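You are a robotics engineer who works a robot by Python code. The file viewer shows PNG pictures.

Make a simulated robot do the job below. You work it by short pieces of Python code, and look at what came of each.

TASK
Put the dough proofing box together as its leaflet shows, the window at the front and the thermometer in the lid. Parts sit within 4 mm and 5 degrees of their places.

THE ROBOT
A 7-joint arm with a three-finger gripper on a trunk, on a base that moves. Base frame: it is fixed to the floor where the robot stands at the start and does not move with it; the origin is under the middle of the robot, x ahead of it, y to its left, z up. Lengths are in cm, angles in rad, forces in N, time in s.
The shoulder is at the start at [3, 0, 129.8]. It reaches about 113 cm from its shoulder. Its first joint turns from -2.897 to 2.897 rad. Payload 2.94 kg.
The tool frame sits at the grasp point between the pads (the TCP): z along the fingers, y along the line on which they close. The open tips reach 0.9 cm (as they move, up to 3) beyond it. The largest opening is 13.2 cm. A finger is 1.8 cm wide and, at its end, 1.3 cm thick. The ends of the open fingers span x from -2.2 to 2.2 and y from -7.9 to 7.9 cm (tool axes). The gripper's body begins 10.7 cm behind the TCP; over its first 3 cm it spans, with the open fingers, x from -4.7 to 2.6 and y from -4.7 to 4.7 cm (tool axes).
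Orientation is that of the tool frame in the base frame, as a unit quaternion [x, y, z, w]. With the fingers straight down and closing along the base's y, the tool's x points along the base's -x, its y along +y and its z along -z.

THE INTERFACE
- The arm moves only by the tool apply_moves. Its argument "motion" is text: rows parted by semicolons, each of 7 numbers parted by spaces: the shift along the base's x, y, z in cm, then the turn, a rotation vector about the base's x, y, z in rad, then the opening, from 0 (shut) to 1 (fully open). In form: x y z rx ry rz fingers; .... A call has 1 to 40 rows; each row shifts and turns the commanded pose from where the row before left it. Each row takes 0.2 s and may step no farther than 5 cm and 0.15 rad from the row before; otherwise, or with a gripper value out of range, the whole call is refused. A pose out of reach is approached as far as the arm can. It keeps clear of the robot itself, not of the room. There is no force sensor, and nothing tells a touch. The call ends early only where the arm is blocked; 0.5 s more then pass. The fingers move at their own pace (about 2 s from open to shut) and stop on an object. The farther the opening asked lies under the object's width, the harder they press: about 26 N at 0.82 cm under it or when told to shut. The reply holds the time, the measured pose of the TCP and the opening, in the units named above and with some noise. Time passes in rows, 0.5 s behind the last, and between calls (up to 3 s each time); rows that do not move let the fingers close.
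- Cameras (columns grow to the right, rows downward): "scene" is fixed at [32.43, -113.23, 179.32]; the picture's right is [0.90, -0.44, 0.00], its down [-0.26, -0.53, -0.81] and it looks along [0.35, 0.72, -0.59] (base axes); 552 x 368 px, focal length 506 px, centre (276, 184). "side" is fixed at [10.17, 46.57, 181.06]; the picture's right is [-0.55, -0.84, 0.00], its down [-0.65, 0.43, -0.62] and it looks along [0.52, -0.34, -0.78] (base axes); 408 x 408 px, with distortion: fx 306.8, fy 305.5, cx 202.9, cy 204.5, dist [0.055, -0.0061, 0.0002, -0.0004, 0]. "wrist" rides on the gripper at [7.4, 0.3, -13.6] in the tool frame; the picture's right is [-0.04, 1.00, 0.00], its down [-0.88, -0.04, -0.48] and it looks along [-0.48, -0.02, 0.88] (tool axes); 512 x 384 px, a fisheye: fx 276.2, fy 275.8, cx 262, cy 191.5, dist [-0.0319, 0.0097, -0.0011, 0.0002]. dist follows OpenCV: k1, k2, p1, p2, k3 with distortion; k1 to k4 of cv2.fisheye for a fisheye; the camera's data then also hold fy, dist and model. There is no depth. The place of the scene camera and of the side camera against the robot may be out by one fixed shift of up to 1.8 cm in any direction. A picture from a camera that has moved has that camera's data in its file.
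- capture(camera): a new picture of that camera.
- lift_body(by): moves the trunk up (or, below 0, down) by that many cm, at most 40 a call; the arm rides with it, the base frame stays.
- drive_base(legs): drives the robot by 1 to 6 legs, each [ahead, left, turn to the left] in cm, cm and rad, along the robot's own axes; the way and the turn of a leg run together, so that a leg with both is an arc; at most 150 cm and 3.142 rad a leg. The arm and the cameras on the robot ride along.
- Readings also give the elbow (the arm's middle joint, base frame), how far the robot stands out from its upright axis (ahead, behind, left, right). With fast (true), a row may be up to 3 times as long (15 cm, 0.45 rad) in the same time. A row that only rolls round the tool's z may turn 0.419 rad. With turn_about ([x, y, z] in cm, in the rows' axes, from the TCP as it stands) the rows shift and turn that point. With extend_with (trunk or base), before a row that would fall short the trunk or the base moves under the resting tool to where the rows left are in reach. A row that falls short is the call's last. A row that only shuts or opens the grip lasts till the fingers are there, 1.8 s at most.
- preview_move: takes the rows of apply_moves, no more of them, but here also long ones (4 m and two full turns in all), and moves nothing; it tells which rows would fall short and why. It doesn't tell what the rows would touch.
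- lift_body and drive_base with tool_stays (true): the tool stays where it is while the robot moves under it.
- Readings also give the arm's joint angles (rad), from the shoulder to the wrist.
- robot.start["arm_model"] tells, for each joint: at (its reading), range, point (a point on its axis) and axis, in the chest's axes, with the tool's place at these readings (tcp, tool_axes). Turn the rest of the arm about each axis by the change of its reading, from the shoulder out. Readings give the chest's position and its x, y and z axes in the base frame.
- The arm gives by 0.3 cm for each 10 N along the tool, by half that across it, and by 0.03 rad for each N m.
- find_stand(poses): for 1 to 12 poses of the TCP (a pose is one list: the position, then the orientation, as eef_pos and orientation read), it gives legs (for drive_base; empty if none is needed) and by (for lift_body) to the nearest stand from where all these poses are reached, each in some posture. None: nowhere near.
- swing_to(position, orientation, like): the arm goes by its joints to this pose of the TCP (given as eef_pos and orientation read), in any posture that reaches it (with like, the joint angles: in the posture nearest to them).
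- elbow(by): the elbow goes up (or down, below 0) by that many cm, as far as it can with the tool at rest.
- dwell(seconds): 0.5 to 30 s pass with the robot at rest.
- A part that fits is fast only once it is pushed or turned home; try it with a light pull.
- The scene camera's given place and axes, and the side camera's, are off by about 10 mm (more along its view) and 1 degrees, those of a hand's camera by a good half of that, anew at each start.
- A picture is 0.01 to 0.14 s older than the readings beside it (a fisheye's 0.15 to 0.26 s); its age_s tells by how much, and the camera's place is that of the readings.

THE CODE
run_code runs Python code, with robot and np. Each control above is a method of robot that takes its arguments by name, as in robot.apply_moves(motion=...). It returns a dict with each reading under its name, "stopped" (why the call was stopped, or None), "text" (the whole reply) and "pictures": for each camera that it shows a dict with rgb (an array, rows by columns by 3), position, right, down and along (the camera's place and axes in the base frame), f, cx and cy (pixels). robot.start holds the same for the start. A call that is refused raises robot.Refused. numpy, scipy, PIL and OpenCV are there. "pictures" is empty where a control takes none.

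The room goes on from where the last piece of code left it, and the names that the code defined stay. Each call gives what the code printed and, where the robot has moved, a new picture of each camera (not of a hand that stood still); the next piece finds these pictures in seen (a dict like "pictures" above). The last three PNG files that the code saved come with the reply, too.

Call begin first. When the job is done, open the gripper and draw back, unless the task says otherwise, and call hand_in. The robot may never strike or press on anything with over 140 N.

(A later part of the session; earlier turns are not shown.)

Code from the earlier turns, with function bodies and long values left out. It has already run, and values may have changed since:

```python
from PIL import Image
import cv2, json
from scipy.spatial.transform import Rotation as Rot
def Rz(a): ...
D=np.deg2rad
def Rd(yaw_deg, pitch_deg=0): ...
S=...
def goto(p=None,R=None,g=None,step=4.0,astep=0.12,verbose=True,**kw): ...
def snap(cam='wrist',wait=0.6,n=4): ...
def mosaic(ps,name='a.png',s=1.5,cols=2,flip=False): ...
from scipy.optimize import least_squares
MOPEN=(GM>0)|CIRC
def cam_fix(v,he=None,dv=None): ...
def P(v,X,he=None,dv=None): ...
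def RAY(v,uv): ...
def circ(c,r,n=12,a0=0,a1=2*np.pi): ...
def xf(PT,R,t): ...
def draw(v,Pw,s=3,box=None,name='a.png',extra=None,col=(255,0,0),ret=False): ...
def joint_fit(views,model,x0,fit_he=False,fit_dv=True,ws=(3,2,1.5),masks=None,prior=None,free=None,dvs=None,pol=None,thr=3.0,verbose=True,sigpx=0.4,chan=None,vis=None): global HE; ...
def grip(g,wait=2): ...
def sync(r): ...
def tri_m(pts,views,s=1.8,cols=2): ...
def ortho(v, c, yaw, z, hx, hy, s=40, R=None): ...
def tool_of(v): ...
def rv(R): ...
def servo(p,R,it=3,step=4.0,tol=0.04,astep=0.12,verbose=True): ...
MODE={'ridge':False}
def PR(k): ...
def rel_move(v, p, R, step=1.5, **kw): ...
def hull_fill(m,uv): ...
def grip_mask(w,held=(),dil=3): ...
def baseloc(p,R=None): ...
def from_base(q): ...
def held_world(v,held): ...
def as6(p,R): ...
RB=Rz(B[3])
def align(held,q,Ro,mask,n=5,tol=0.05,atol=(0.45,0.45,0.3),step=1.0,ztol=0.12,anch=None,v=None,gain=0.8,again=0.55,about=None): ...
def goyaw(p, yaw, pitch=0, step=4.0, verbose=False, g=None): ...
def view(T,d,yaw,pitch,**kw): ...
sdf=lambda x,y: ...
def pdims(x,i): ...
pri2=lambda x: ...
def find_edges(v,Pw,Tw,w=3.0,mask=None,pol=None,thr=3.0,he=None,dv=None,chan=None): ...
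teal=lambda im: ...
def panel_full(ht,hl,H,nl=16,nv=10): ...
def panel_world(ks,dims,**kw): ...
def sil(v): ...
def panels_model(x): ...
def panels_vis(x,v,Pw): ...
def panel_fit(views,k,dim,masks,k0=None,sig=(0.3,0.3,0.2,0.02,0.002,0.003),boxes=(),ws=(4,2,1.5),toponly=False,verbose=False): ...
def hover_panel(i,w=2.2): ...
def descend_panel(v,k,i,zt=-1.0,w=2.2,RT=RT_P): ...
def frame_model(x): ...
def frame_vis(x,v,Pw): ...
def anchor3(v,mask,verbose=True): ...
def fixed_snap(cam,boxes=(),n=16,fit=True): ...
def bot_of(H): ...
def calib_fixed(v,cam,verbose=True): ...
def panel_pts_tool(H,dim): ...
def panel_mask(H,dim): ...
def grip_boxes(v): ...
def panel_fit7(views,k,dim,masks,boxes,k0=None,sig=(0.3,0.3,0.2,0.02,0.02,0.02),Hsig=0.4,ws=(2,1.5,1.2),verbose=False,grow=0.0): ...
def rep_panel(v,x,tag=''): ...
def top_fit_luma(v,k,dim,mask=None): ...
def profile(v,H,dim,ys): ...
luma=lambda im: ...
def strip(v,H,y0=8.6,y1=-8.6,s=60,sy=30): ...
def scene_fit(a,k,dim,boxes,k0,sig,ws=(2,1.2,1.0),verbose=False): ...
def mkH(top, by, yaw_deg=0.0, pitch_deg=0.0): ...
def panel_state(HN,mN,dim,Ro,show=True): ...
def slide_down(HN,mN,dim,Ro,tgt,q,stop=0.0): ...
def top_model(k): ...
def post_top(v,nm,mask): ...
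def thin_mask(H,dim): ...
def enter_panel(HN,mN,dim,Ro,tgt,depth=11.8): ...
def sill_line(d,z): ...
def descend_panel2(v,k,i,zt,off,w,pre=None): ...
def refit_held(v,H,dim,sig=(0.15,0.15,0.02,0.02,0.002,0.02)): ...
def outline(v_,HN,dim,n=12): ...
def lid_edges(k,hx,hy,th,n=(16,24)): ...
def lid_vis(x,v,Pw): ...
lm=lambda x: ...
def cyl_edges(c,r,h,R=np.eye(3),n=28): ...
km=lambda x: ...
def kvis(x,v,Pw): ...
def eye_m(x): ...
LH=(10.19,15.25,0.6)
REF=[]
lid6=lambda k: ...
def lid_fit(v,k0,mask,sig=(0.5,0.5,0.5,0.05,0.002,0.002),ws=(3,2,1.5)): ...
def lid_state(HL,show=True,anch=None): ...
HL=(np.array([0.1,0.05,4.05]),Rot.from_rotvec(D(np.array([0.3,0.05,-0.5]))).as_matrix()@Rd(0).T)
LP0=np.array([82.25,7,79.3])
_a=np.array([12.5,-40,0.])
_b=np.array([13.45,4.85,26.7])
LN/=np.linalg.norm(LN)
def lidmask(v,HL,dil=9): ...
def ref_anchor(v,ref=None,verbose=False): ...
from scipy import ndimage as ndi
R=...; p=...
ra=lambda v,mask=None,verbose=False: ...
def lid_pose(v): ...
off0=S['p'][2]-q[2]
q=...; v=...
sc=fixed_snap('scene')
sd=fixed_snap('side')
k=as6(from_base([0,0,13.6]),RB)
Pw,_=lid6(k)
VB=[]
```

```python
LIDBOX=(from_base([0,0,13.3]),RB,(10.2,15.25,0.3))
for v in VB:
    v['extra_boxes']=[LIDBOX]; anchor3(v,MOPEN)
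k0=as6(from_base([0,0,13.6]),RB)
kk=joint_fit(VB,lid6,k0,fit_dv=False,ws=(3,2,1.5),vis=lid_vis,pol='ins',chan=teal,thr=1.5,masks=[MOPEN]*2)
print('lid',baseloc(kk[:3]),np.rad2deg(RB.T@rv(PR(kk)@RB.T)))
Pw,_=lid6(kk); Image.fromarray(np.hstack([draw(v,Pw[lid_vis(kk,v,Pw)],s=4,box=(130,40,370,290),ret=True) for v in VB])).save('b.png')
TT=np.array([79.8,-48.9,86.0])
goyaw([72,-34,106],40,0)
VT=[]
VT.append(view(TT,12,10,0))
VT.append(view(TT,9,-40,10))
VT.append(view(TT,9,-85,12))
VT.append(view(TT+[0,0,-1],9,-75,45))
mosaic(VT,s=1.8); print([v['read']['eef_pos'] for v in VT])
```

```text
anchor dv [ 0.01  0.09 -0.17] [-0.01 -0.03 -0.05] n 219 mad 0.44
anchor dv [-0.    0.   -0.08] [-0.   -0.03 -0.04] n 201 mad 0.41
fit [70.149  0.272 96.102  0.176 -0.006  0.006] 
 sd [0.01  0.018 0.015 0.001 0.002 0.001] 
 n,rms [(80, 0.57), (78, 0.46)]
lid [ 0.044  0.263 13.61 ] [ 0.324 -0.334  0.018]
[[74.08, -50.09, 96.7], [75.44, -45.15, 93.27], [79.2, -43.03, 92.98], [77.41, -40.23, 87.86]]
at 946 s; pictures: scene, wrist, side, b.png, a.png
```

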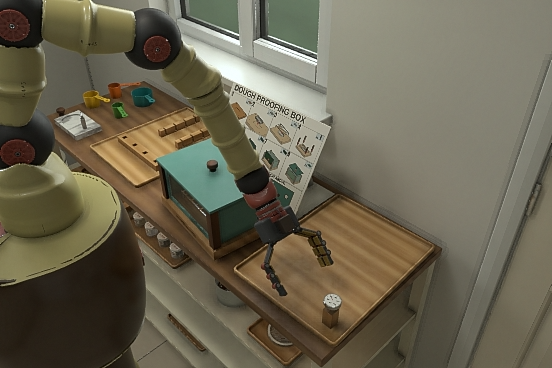

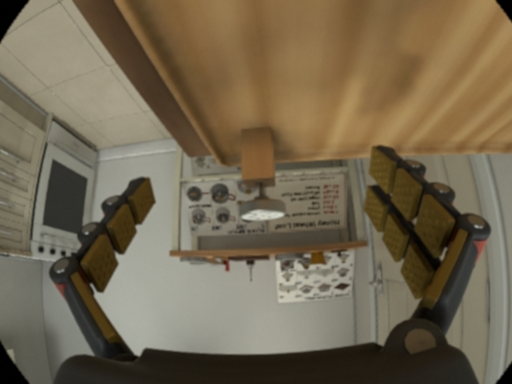

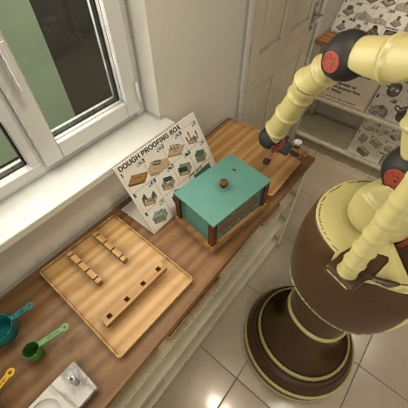

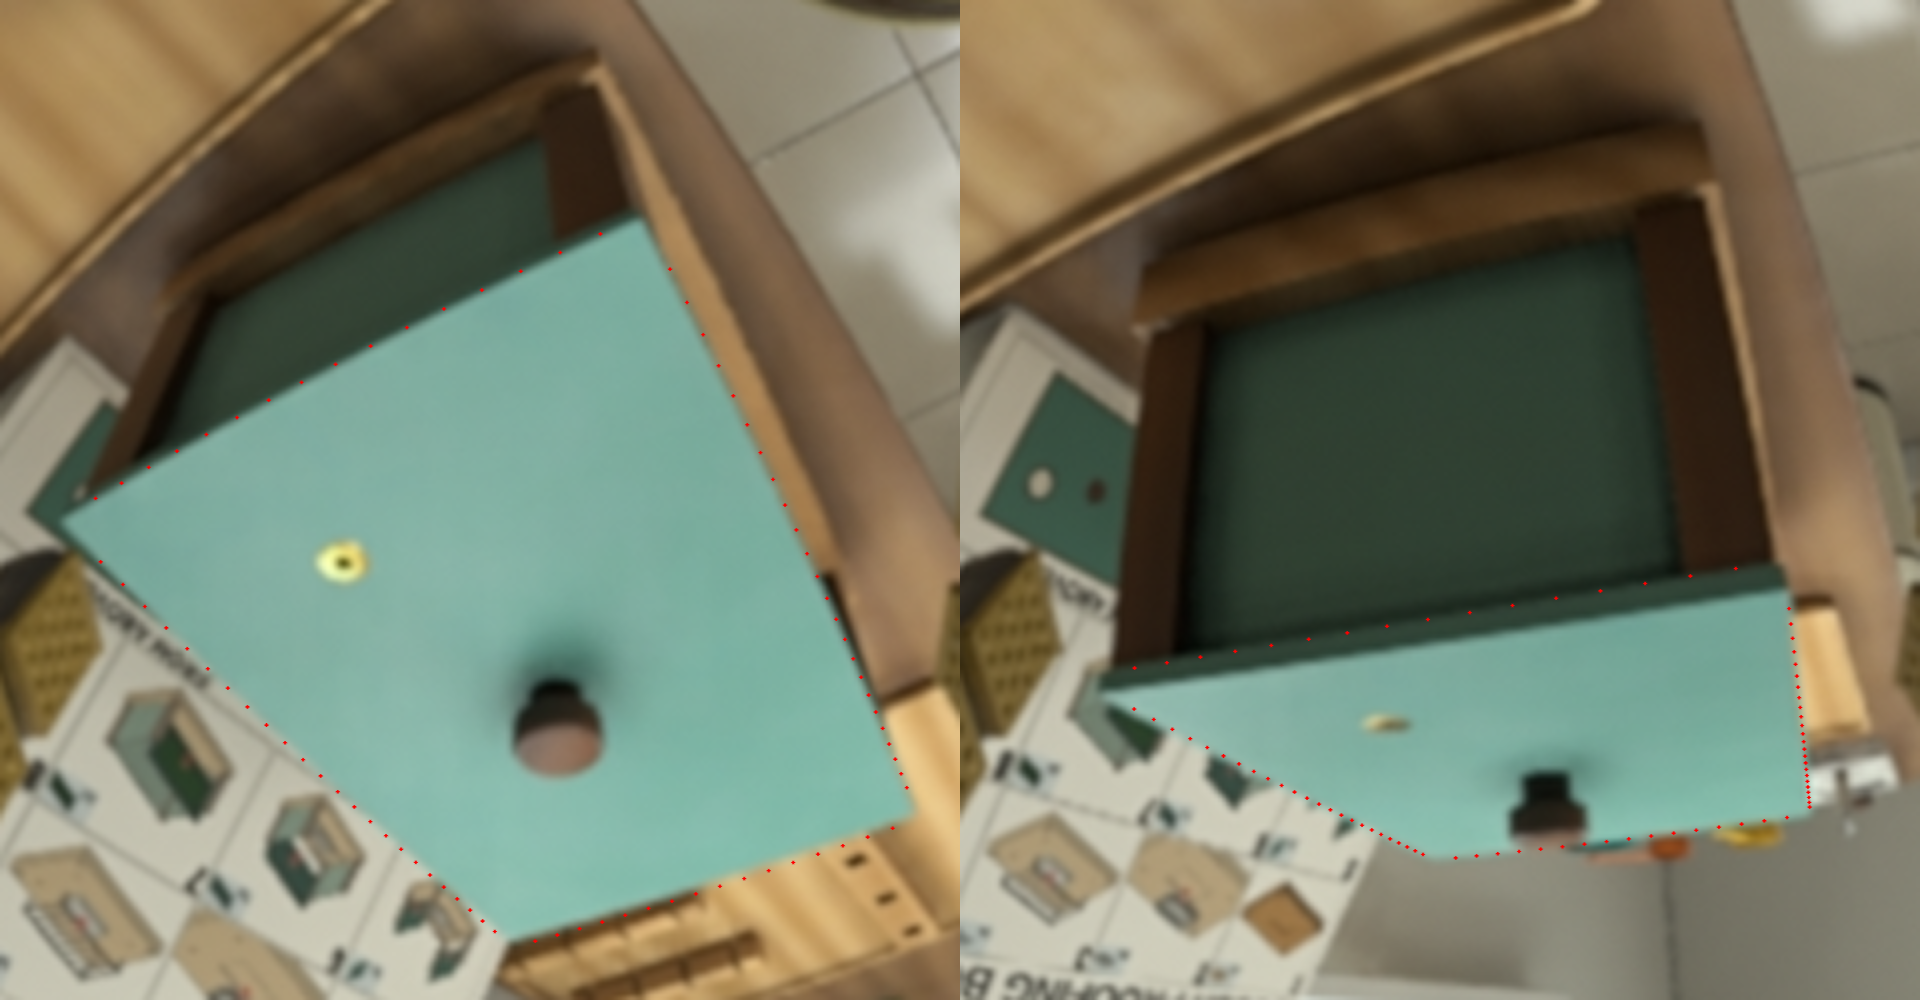

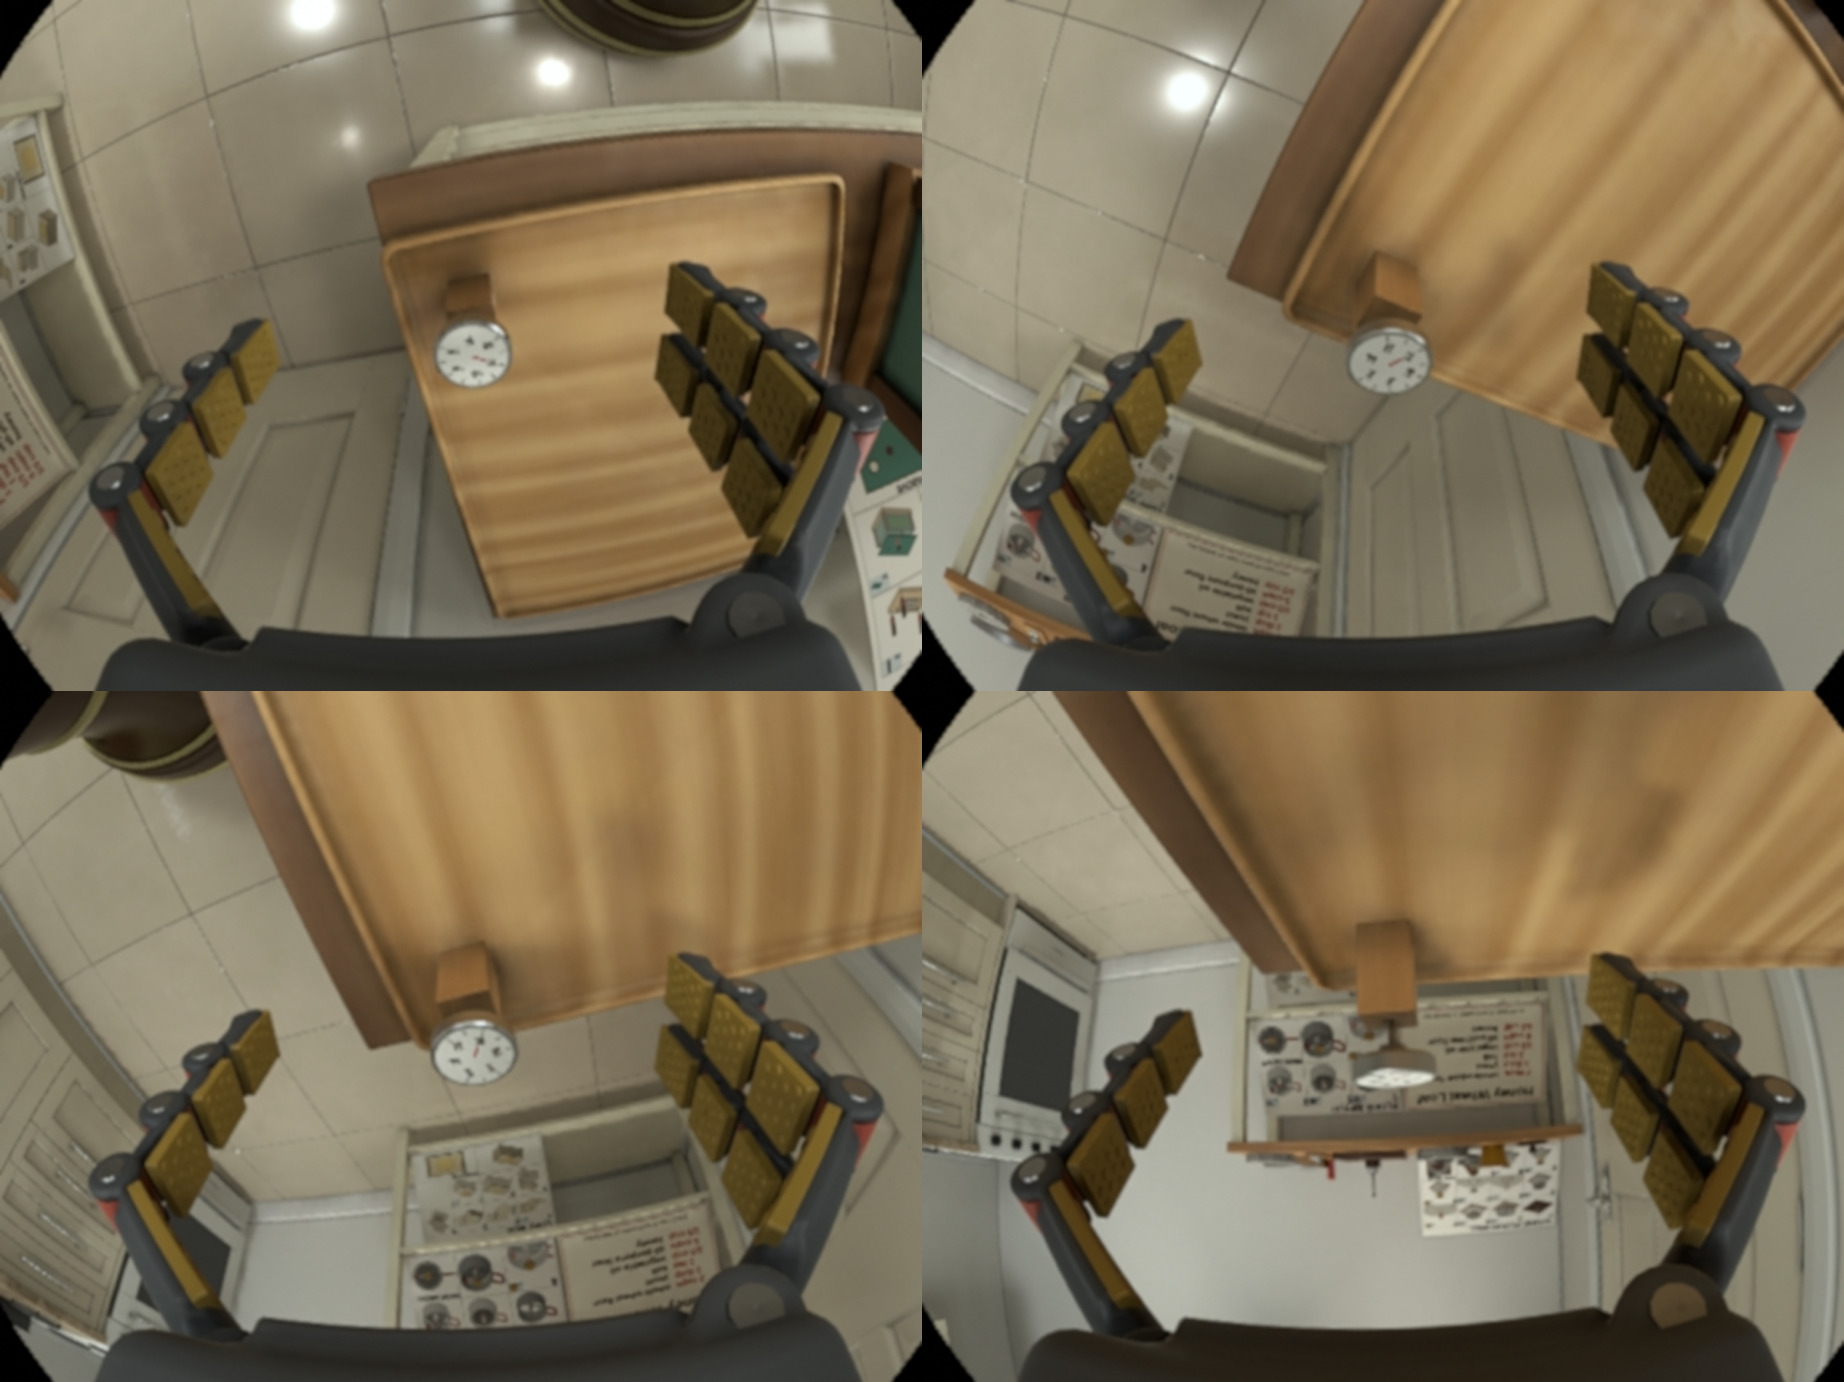

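```python
goto(S['p']+[0,-2,10],step=3); goyaw([79,-44,101],-30,0)
ims=[]
for v in VT:
    u=P(v,np.array([[79.8,-48.9,85]]))[0].astype(int)
    ims.append(draw(v,None,s=7,box=(u[0]-45,u[1]-60,u[0]+45,u[1]+50),ret=True))
mosaic(ims,s=1,cols=2)
print(tri_m([(473,357),(1390,364),(475,1055),(1394,1078)],VT))
```

```text
t 946.8 pos [ 77.26 -42.54  97.96] err [-0.483 -0.012  0.376] rot err deg [ 0.4  -0.04  0.08] open 13.16 q [0.11, 0.002, 1.395, 1.264, -1.419, 0.724, 2.443]
(array([ 79.999, -49.077,  87.491]), [0.07, 0.07, 0.13, 0.01])
at 950 s; pictures: scene, wrist, side, a.png
```

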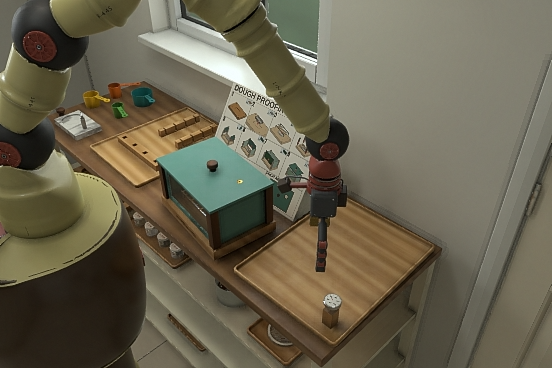

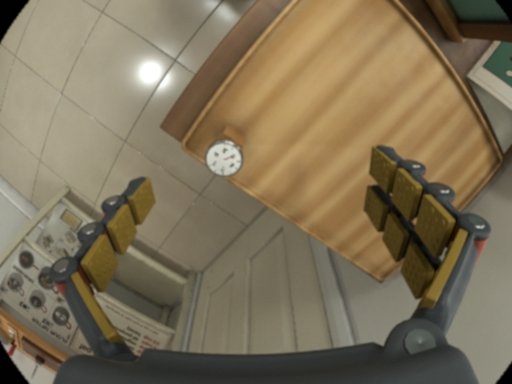

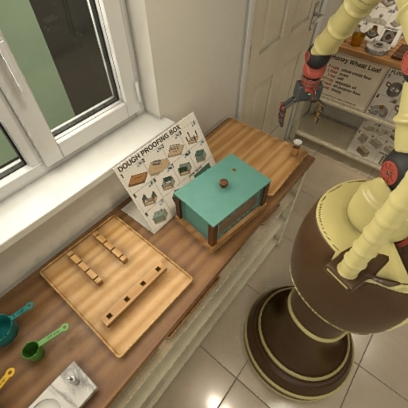

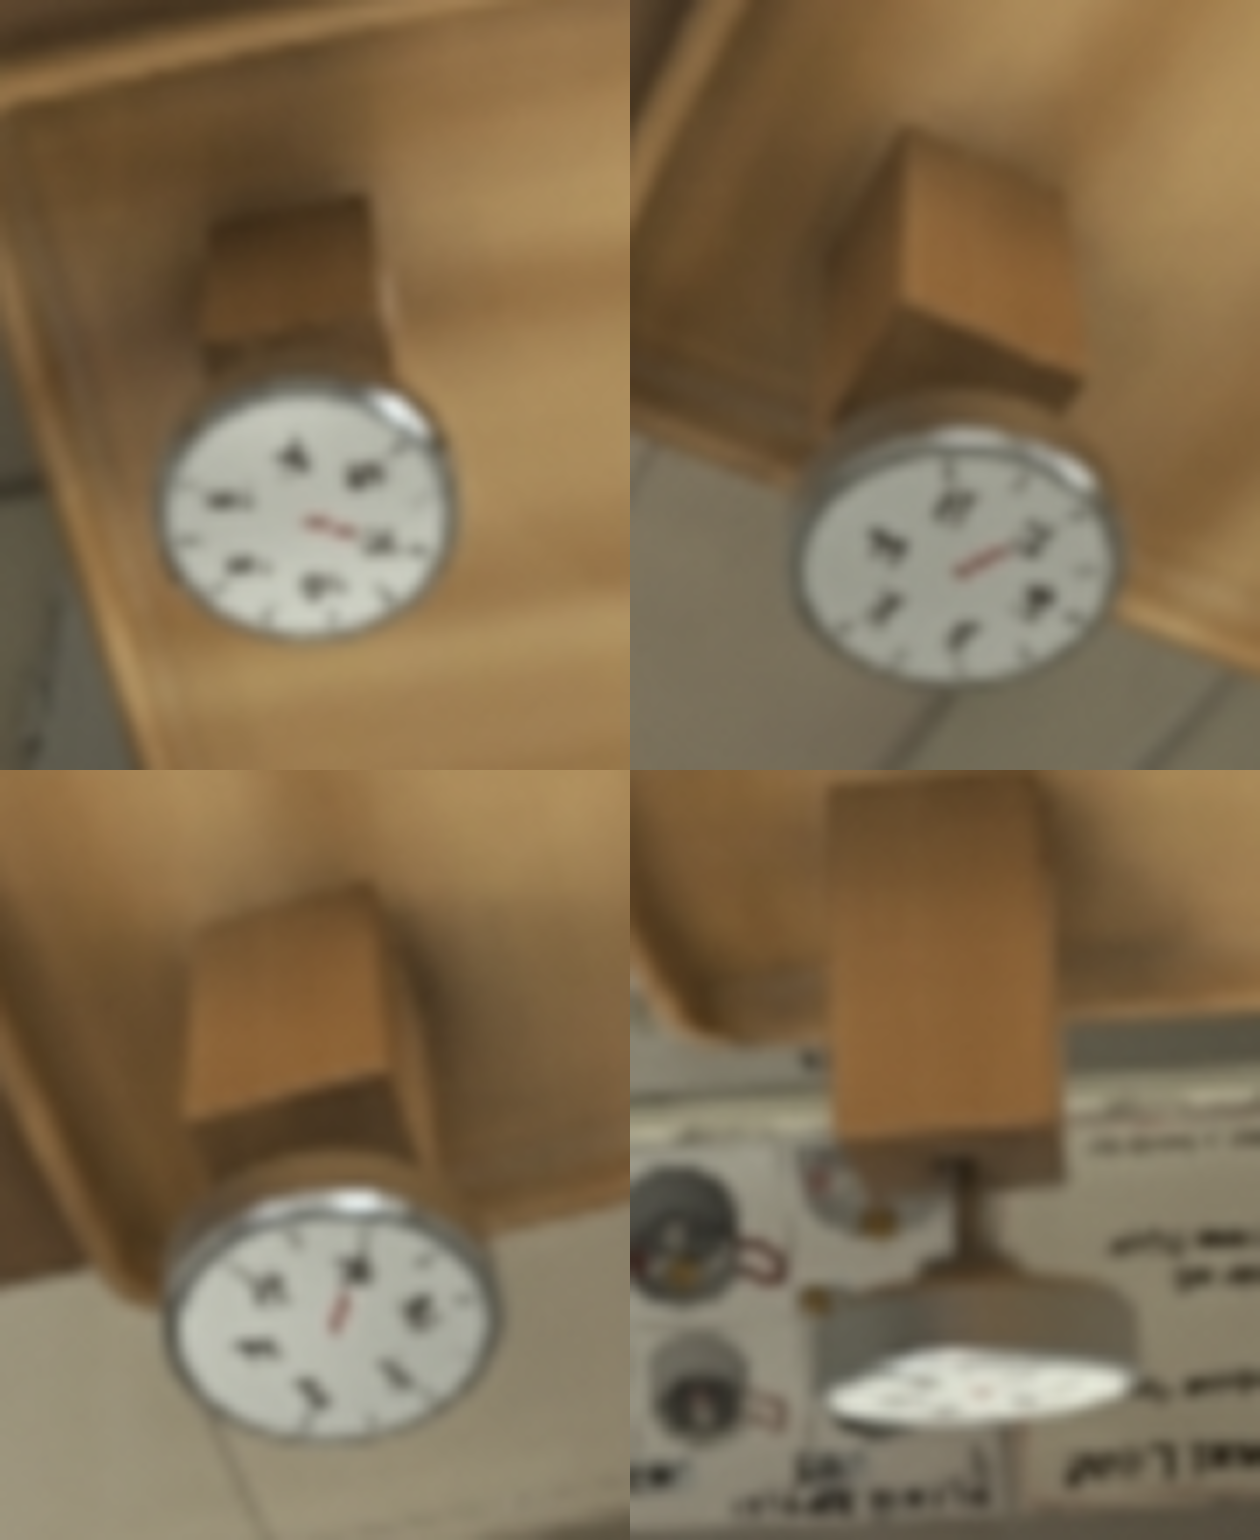

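```python
VT.append(snap())
def face_m(x):
    R=Rot.from_rotvec([x[3],x[4],0]).as_matrix(); Pw,Tw=xf(circ([0,0,0],x[5],36),R,x[:3]); MODE['ins']=x[:3]-Pw; MODE['ins']/=np.linalg.norm(MODE['ins'],axis=1)[:,None]; return Pw,Tw
for v in VT: v['dv']=np.zeros(6)
def fvis(x,v,Pw):
    d=cam_fix(v)[0]-x[:3]; d[2]=0; d/=np.linalg.norm(d); return np.ones(len(Pw),bool)
xf_=joint_fit(VT,face_m,[80.0,-49.08,87.49,0,0,1.85],ws=(2.5,1.5,1.2),pol='ins',chan=luma,thr=5,masks=[MOPEN]*5,vis=fvis)
print(np.rad2deg(xf_[3:5]),[v['dv'][:3].round(2) for v in VT])
v=VT[3]
# heights along the axis in the side view
ax=np.array([[xf_[0],xf_[1],z] for z in np.arange(84,88.01,0.5)])
R=Rot.from_rotvec([xf_[3],xf_[4],0]).as_matrix()
u=P(v,np.array([[79.9,-49,86]]))[0].astype(int)
pts=np.vstack([xf(circ([0,0,0],2.0,36),R,xf_[:3])[0],xf(circ([0,0,-1.0],2.0,36),R,xf_[:3])[0],ax])
a=draw(v,pts,s=16,box=(u[0]-30,u[1]-28,u[0]+30,u[1]+28),ret=True); b=draw(v,None,s=16,box=(u[0]-30,u[1]-28,u[0]+30,u[1]+28),ret=True)
Image.fromarray(np.hstack([a,b])).save('a.png')
ims=[]
for v in VT[:3]+VT[4:]:
    u=P(v,xf_[None,:3])[0].astype(int)
    ims.append(draw(v,np.vstack([face_m(xf_)[0],pts[:72]]),s=9,box=(u[0]-32,u[1]-34,u[0]+32,u[1]+26),ret=True))
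mosaic(ims,'b.png',s=1,cols=2)
```

```text
fit [ 79.996 -49.132  87.51    0.013   0.024   1.863] 
 sd [0.039 0.047 0.059 0.005 0.005 0.007] 
 n,rms [(34, 0.17), (36, 0.13), (35, 0.24), (32, 0.4), (35, 0.13)]
[0.721 1.356] [array([ 0.01,  0.02, -0.03]), array([-0.05,  0.03, -0.01]), array([0.07, 0.02, 0.04]), array([-0.02, -0.03, -0.  ]), array([-0.02, -0.04,  0.  ])]
at 950 s; pictures: scene, wrist, side, a.png, b.png
```

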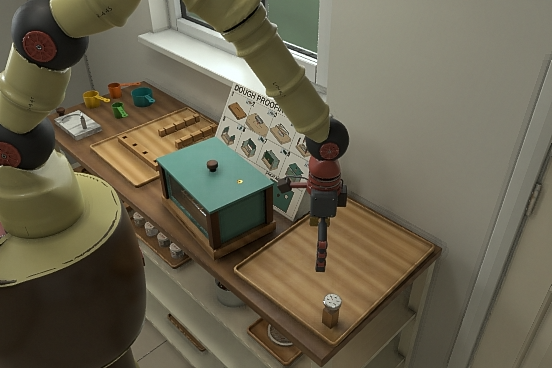

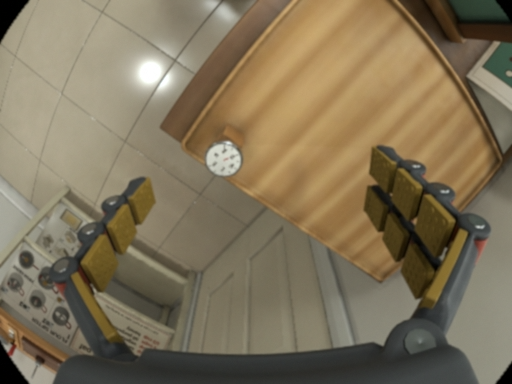

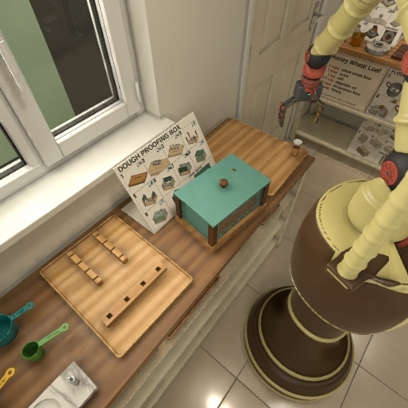

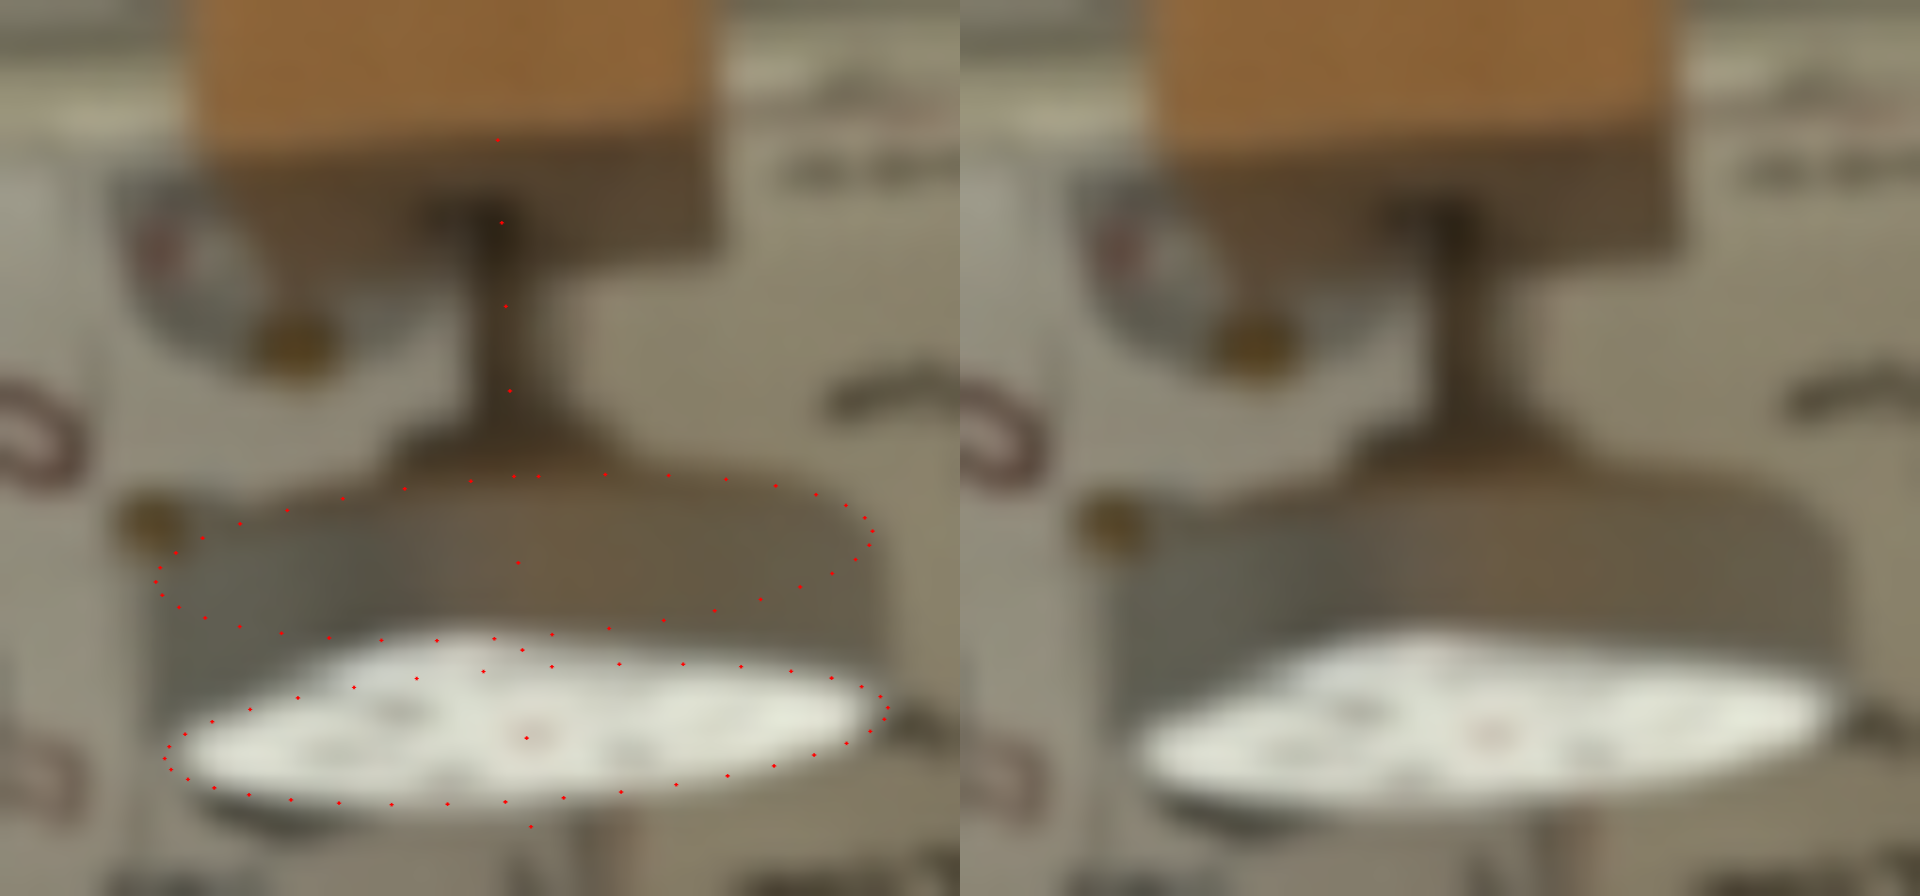

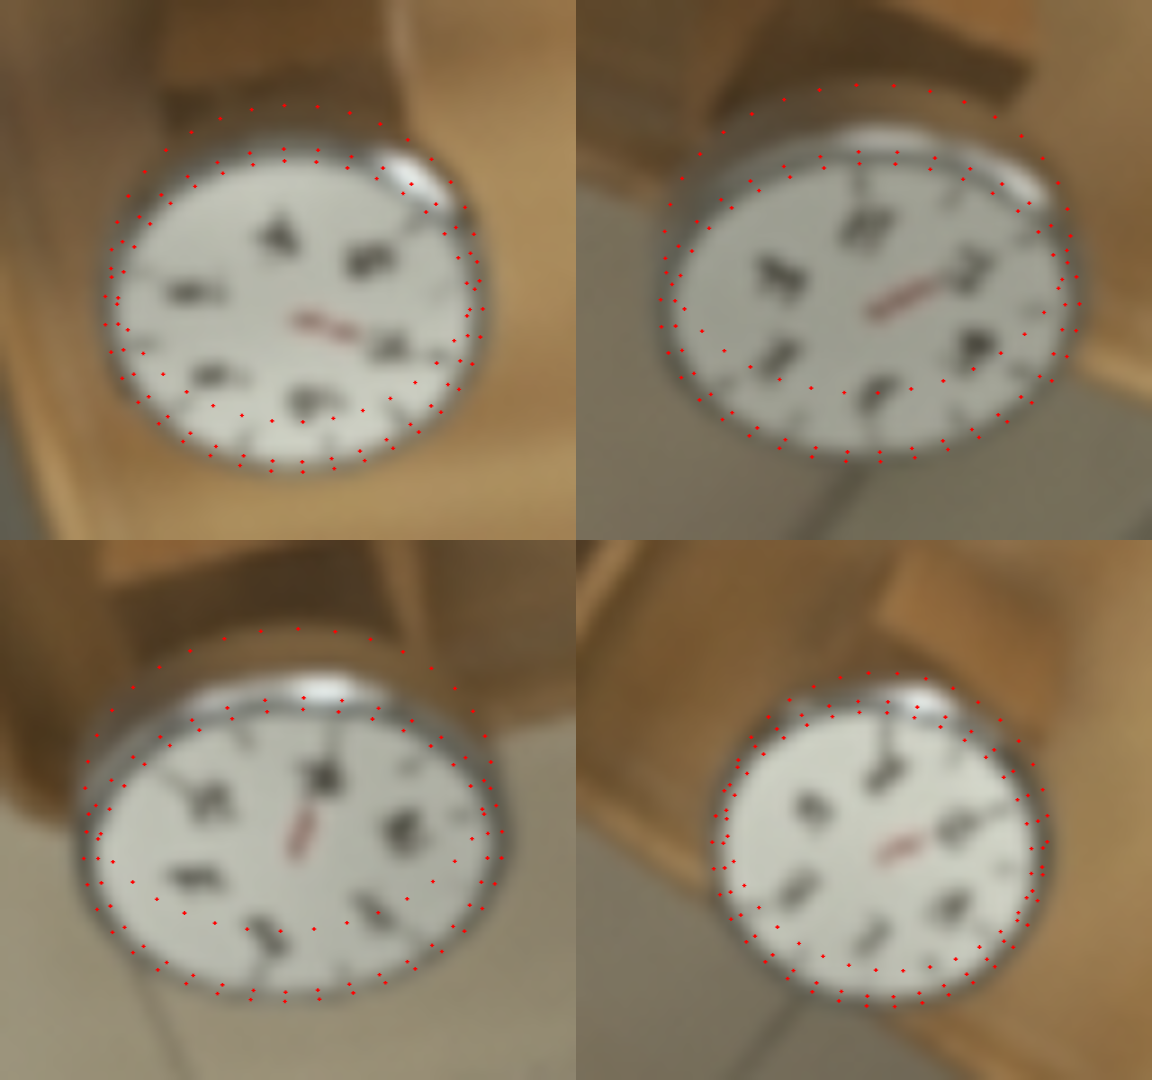

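```python
r=robot.drive_base(legs=[[-8.0,0,0]]); sync(r); print(r['robot x, y, heading'] if 'robot x, y, heading' in r else r['text'])
TD=xf_[:3].copy()
VT2=[]
goyaw([76,-47,100],-10,0)
for yw,pt,d in((-22,0,6),(23,0,5),(68,0,6),(23,10,3.5)):
    VT2.append(view(TD,d,yw,pt))
print([v['read']['eef_pos'] for v in VT2])
x2=joint_fit(VT2,face_m,xf_,ws=(3,1.5,1.2),pol='ins',chan=luma,thr=5,masks=[MOPEN]*4)
print(np.rad2deg(x2[3:5]),[v['dv'][:3].round(2) for v in VT2])
Rt=Rot.from_rotvec([x2[3],x2[4],0]).as_matrix()
os_=[ortho(v,x2[:2],0,x2[2],2.4,2.4,s=100,R=Rt@RB) for v in VT2]
avg=np.mean(os_,0).astype(np.float32); sh=np.clip(avg+2.5*(avg-cv2.GaussianBlur(avg,(0,0),7)),0,255).astype(np.uint8)
mosaic(os_+[avg.astype(np.uint8),sh],s=1,cols=3)
```

```text
[15.28, -19.25, 0.005]
[[77.22, -48.05, 93.07], [77.64, -49.75, 92.05], [78.7, -51.64, 92.99], [77.79, -49.92, 90.38]]
fit [ 80.    -49.059  87.586   0.014   0.037   1.876] 
 sd [0.061 0.038 0.11  0.007 0.007 0.012] 
 n,rms [(36, 0.11), (36, 0.15), (18, 0.32), (36, 0.14)]
[0.779 2.14 ] [array([-0.01, -0.03,  0.01]), array([-0.05,  0.03,  0.  ]), array([0.08, 0.06, 0.02]), array([-0.02, -0.05, -0.03])]
at 962 s; pictures: scene, wrist, side, a.png
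```

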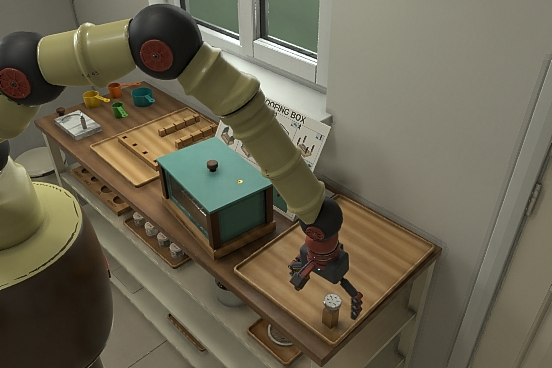

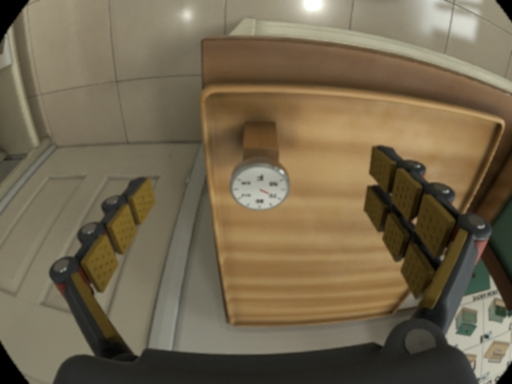

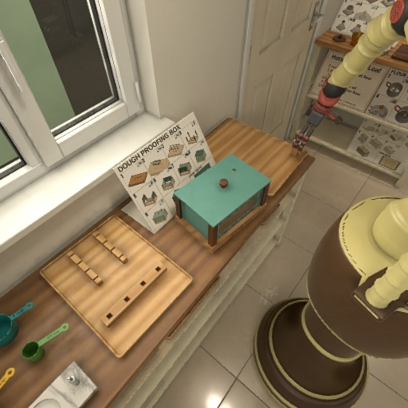

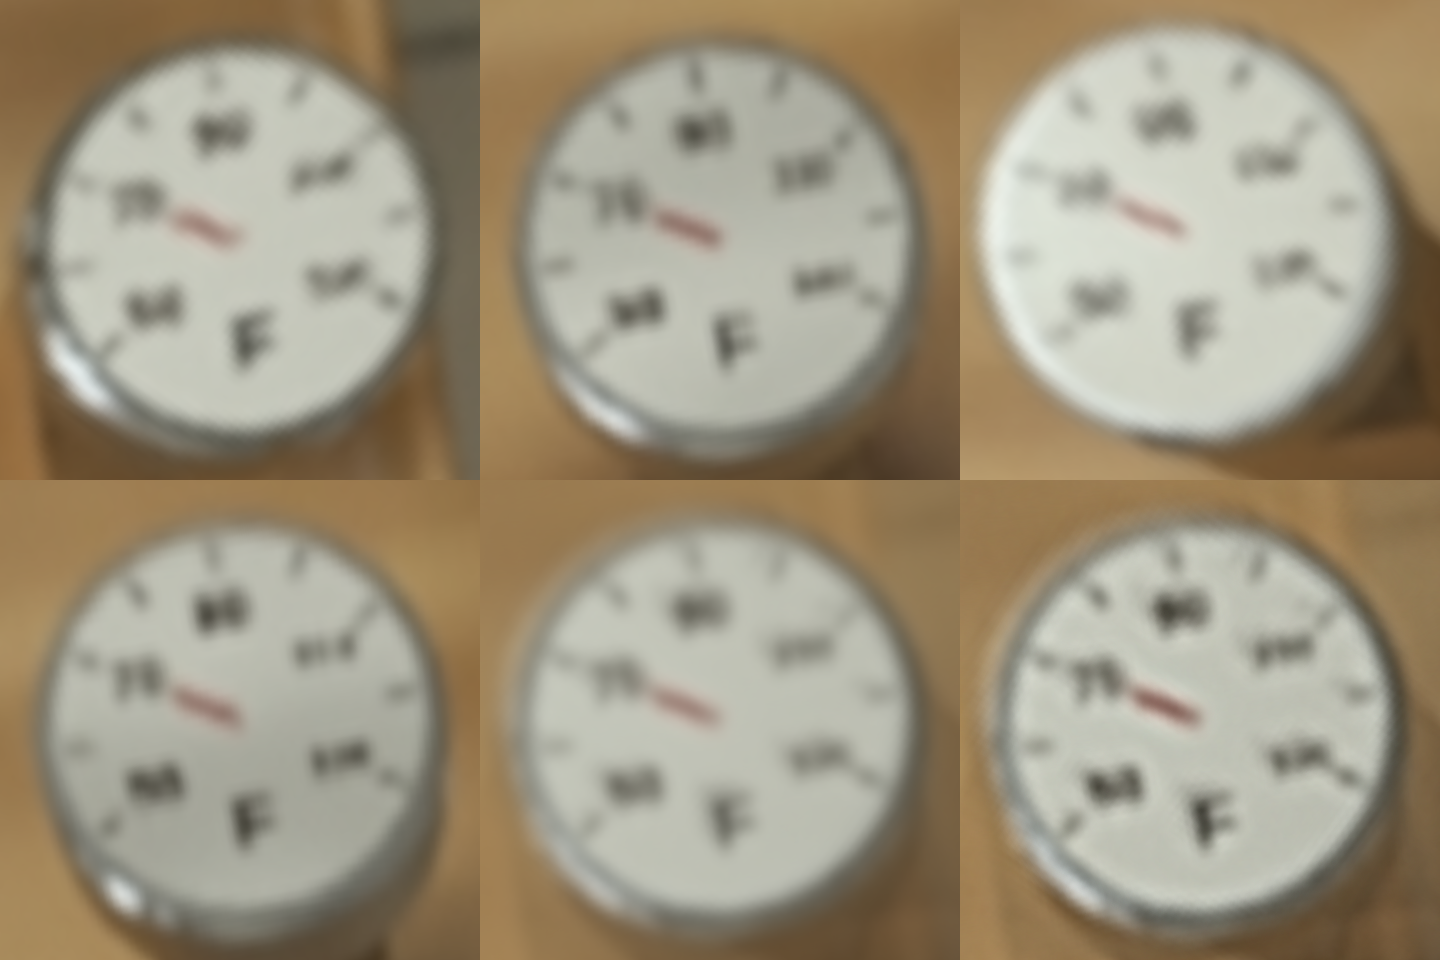

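```python
TILT=np.array([0.013,0.028,0]); Rtl=Rot.from_rotvec(TILT).as_matrix()
RTH=Rtl@Rz(D(19.3))      # thermometer frame (z up along the stem, x = dial's up)
RP=Rtl@Rd(-13,12)
TOP_T=np.array([-0.09,0,2.2])
def dial_fit(v,c0,R0,mask,free=(0,1,2),sig=0.5,ws=(3,1.5,1.2)):
    n=R0[:,2]; w=np.cross([0,0,1],n)
    x0=np.r_[c0,w[0],w[1],1.87]
    return joint_fit([v],face_m,x0,fit_dv=False,ws=ws,pol='ins',chan=luma,thr=5,masks=[mask],free=list(free),prior=lambda x:np.r_[(x[:3]-x0[:3])/sig,(x[3:5]-x0[3:5])/0.2],verbose=False)
goto(S['p']+[0,0,4]); goyaw([78,-48.5,94],-13,12,g=7/13.2); grip(7/13.2,1)
m70=grip_mask(7.0); c=np.array([80.0,-49.08,87.56])
servo(c-RP@TOP_T+Rtl@[0,0,3.0],RP,it=1,step=1.5)
for up_ in (1.2,0,0,None):
    v=snap(); x=dial_fit(v,c,RTH,m70); pc,Rc=tool_of(v); print('dial',x[:3].round(2),'in tool',(Rc.T@(x[:3]-pc)).round(2),np.rad2deg(rv(Rc@RP.T)).round(2))
    c=x[:3].copy()
    if up_ is None: break
    rel_move(v,c-RP@TOP_T+Rtl@[0,0,up_],RP,step=0.6,verbose=False)
draw(v,face_m(x)[0],s=6,box=(160,100,360,270))
```

```text
t 962.8 pos [ 77.65 -49.96  94.58] err [-0.322 -0.044  0.324] rot err deg [-0.25 -0.12 -0.09] open 13.16 q [0.536, 0.73, 0.361, 1.457, 0.295, 0.501, -1.185]
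servo at [ 79.695 -48.994  92.709] err [0.083 0.03  0.002] [-0.01  0.06  0.05] eef [79.61, -49.04, 92.63] q [0.475, 0.763, 0.342, 1.48, 0.133, 0.382, -0.363]
dial [ 80.03 -49.04  87.6 ] in tool [ 0.56 -0.02  5.1 ] [-0.02  0.05  0.06]
dial [ 80.14 -49.01  87.53] in tool [0.18 0.07 3.51] [-0.07 -0.05  0.  ]
dial [ 79.98 -49.06  87.39] in tool [-0.05 -0.02  1.97] [-0.01  0.05  0.04]
dial [ 80.09 -49.11  87.49] in tool [-0.07  0.01  2.29] [-0.02  0.05  0.07]
at 972 s; pictures: scene, wrist, side, a.png
```

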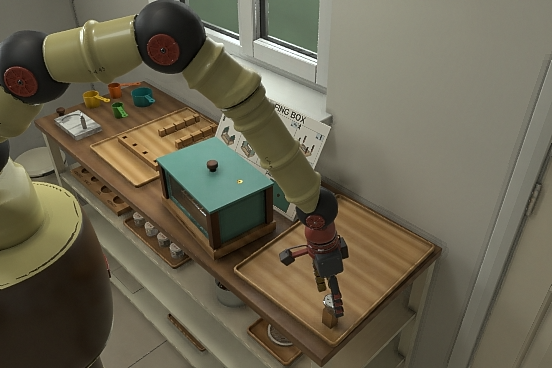

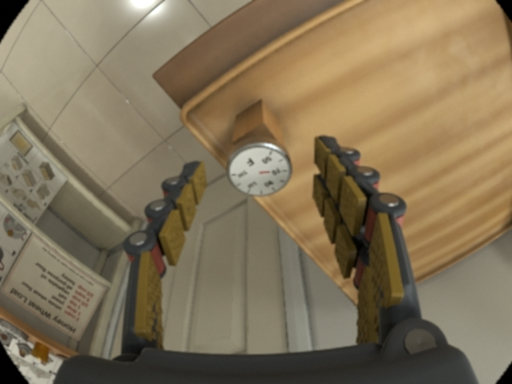

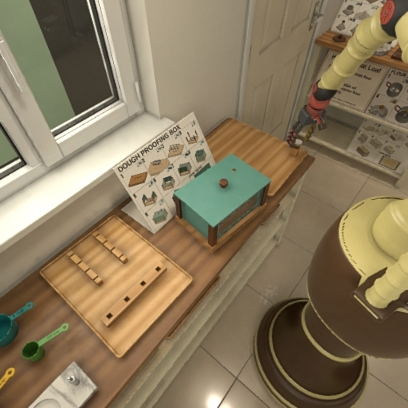

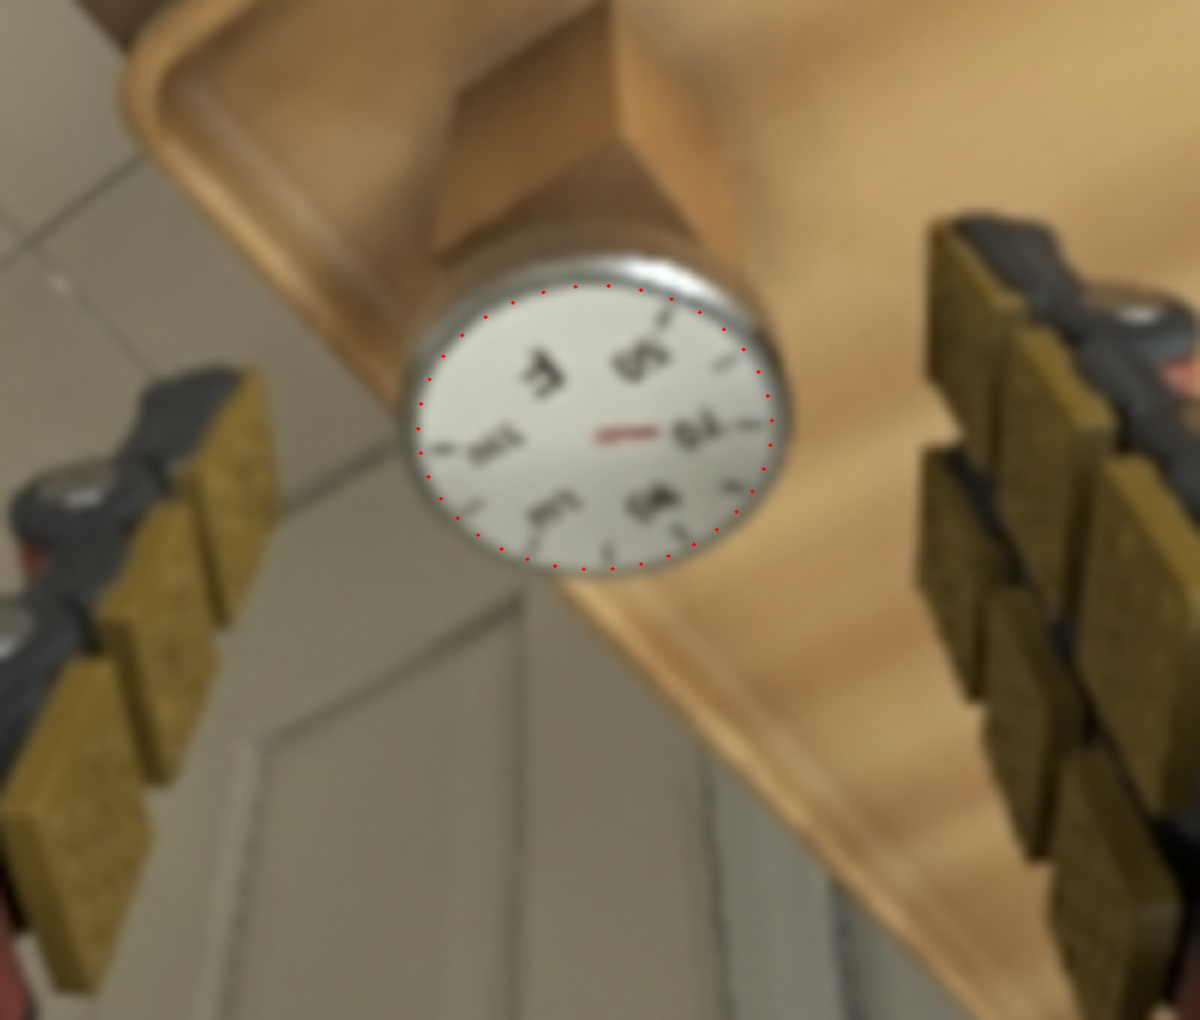

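```python
goto(S['p']+RP@[0,0,0.22],step=0.3,verbose=False)
v0=snap(); x=dial_fit(v0,c,RTH,m70); pc,Rc=tool_of(v0); print('dial',x[:3].round(2),'in tool',(Rc.T@(x[:3]-pc)).round(2))
grip(4.8/13.2,1); r=grip(0,2); print(r['opening'])
m42=grip_mask(4.2,dil=1)
v1=snap(); x=dial_fit(v1,c,RTH,m42); pc,Rc=tool_of(v1); print('dial',x[:3].round(2),'in tool',(Rc.T@(x[:3]-pc)).round(2))
Image.fromarray(np.hstack([draw(v0,None,s=7,box=(195,100,330,240),ret=True),draw(v1,face_m(x)[0],s=7,box=(195,100,330,240),ret=True)])).save('a.png')
```

```text
dial [ 80.   -49.19  87.58] in tool [-0.1   0.05  2.  ]
4.11
dial [ 80.   -49.1   87.45] in tool [-0.14  0.    2.08]
at 976 s; pictures: scene, wrist, side, a.png
```

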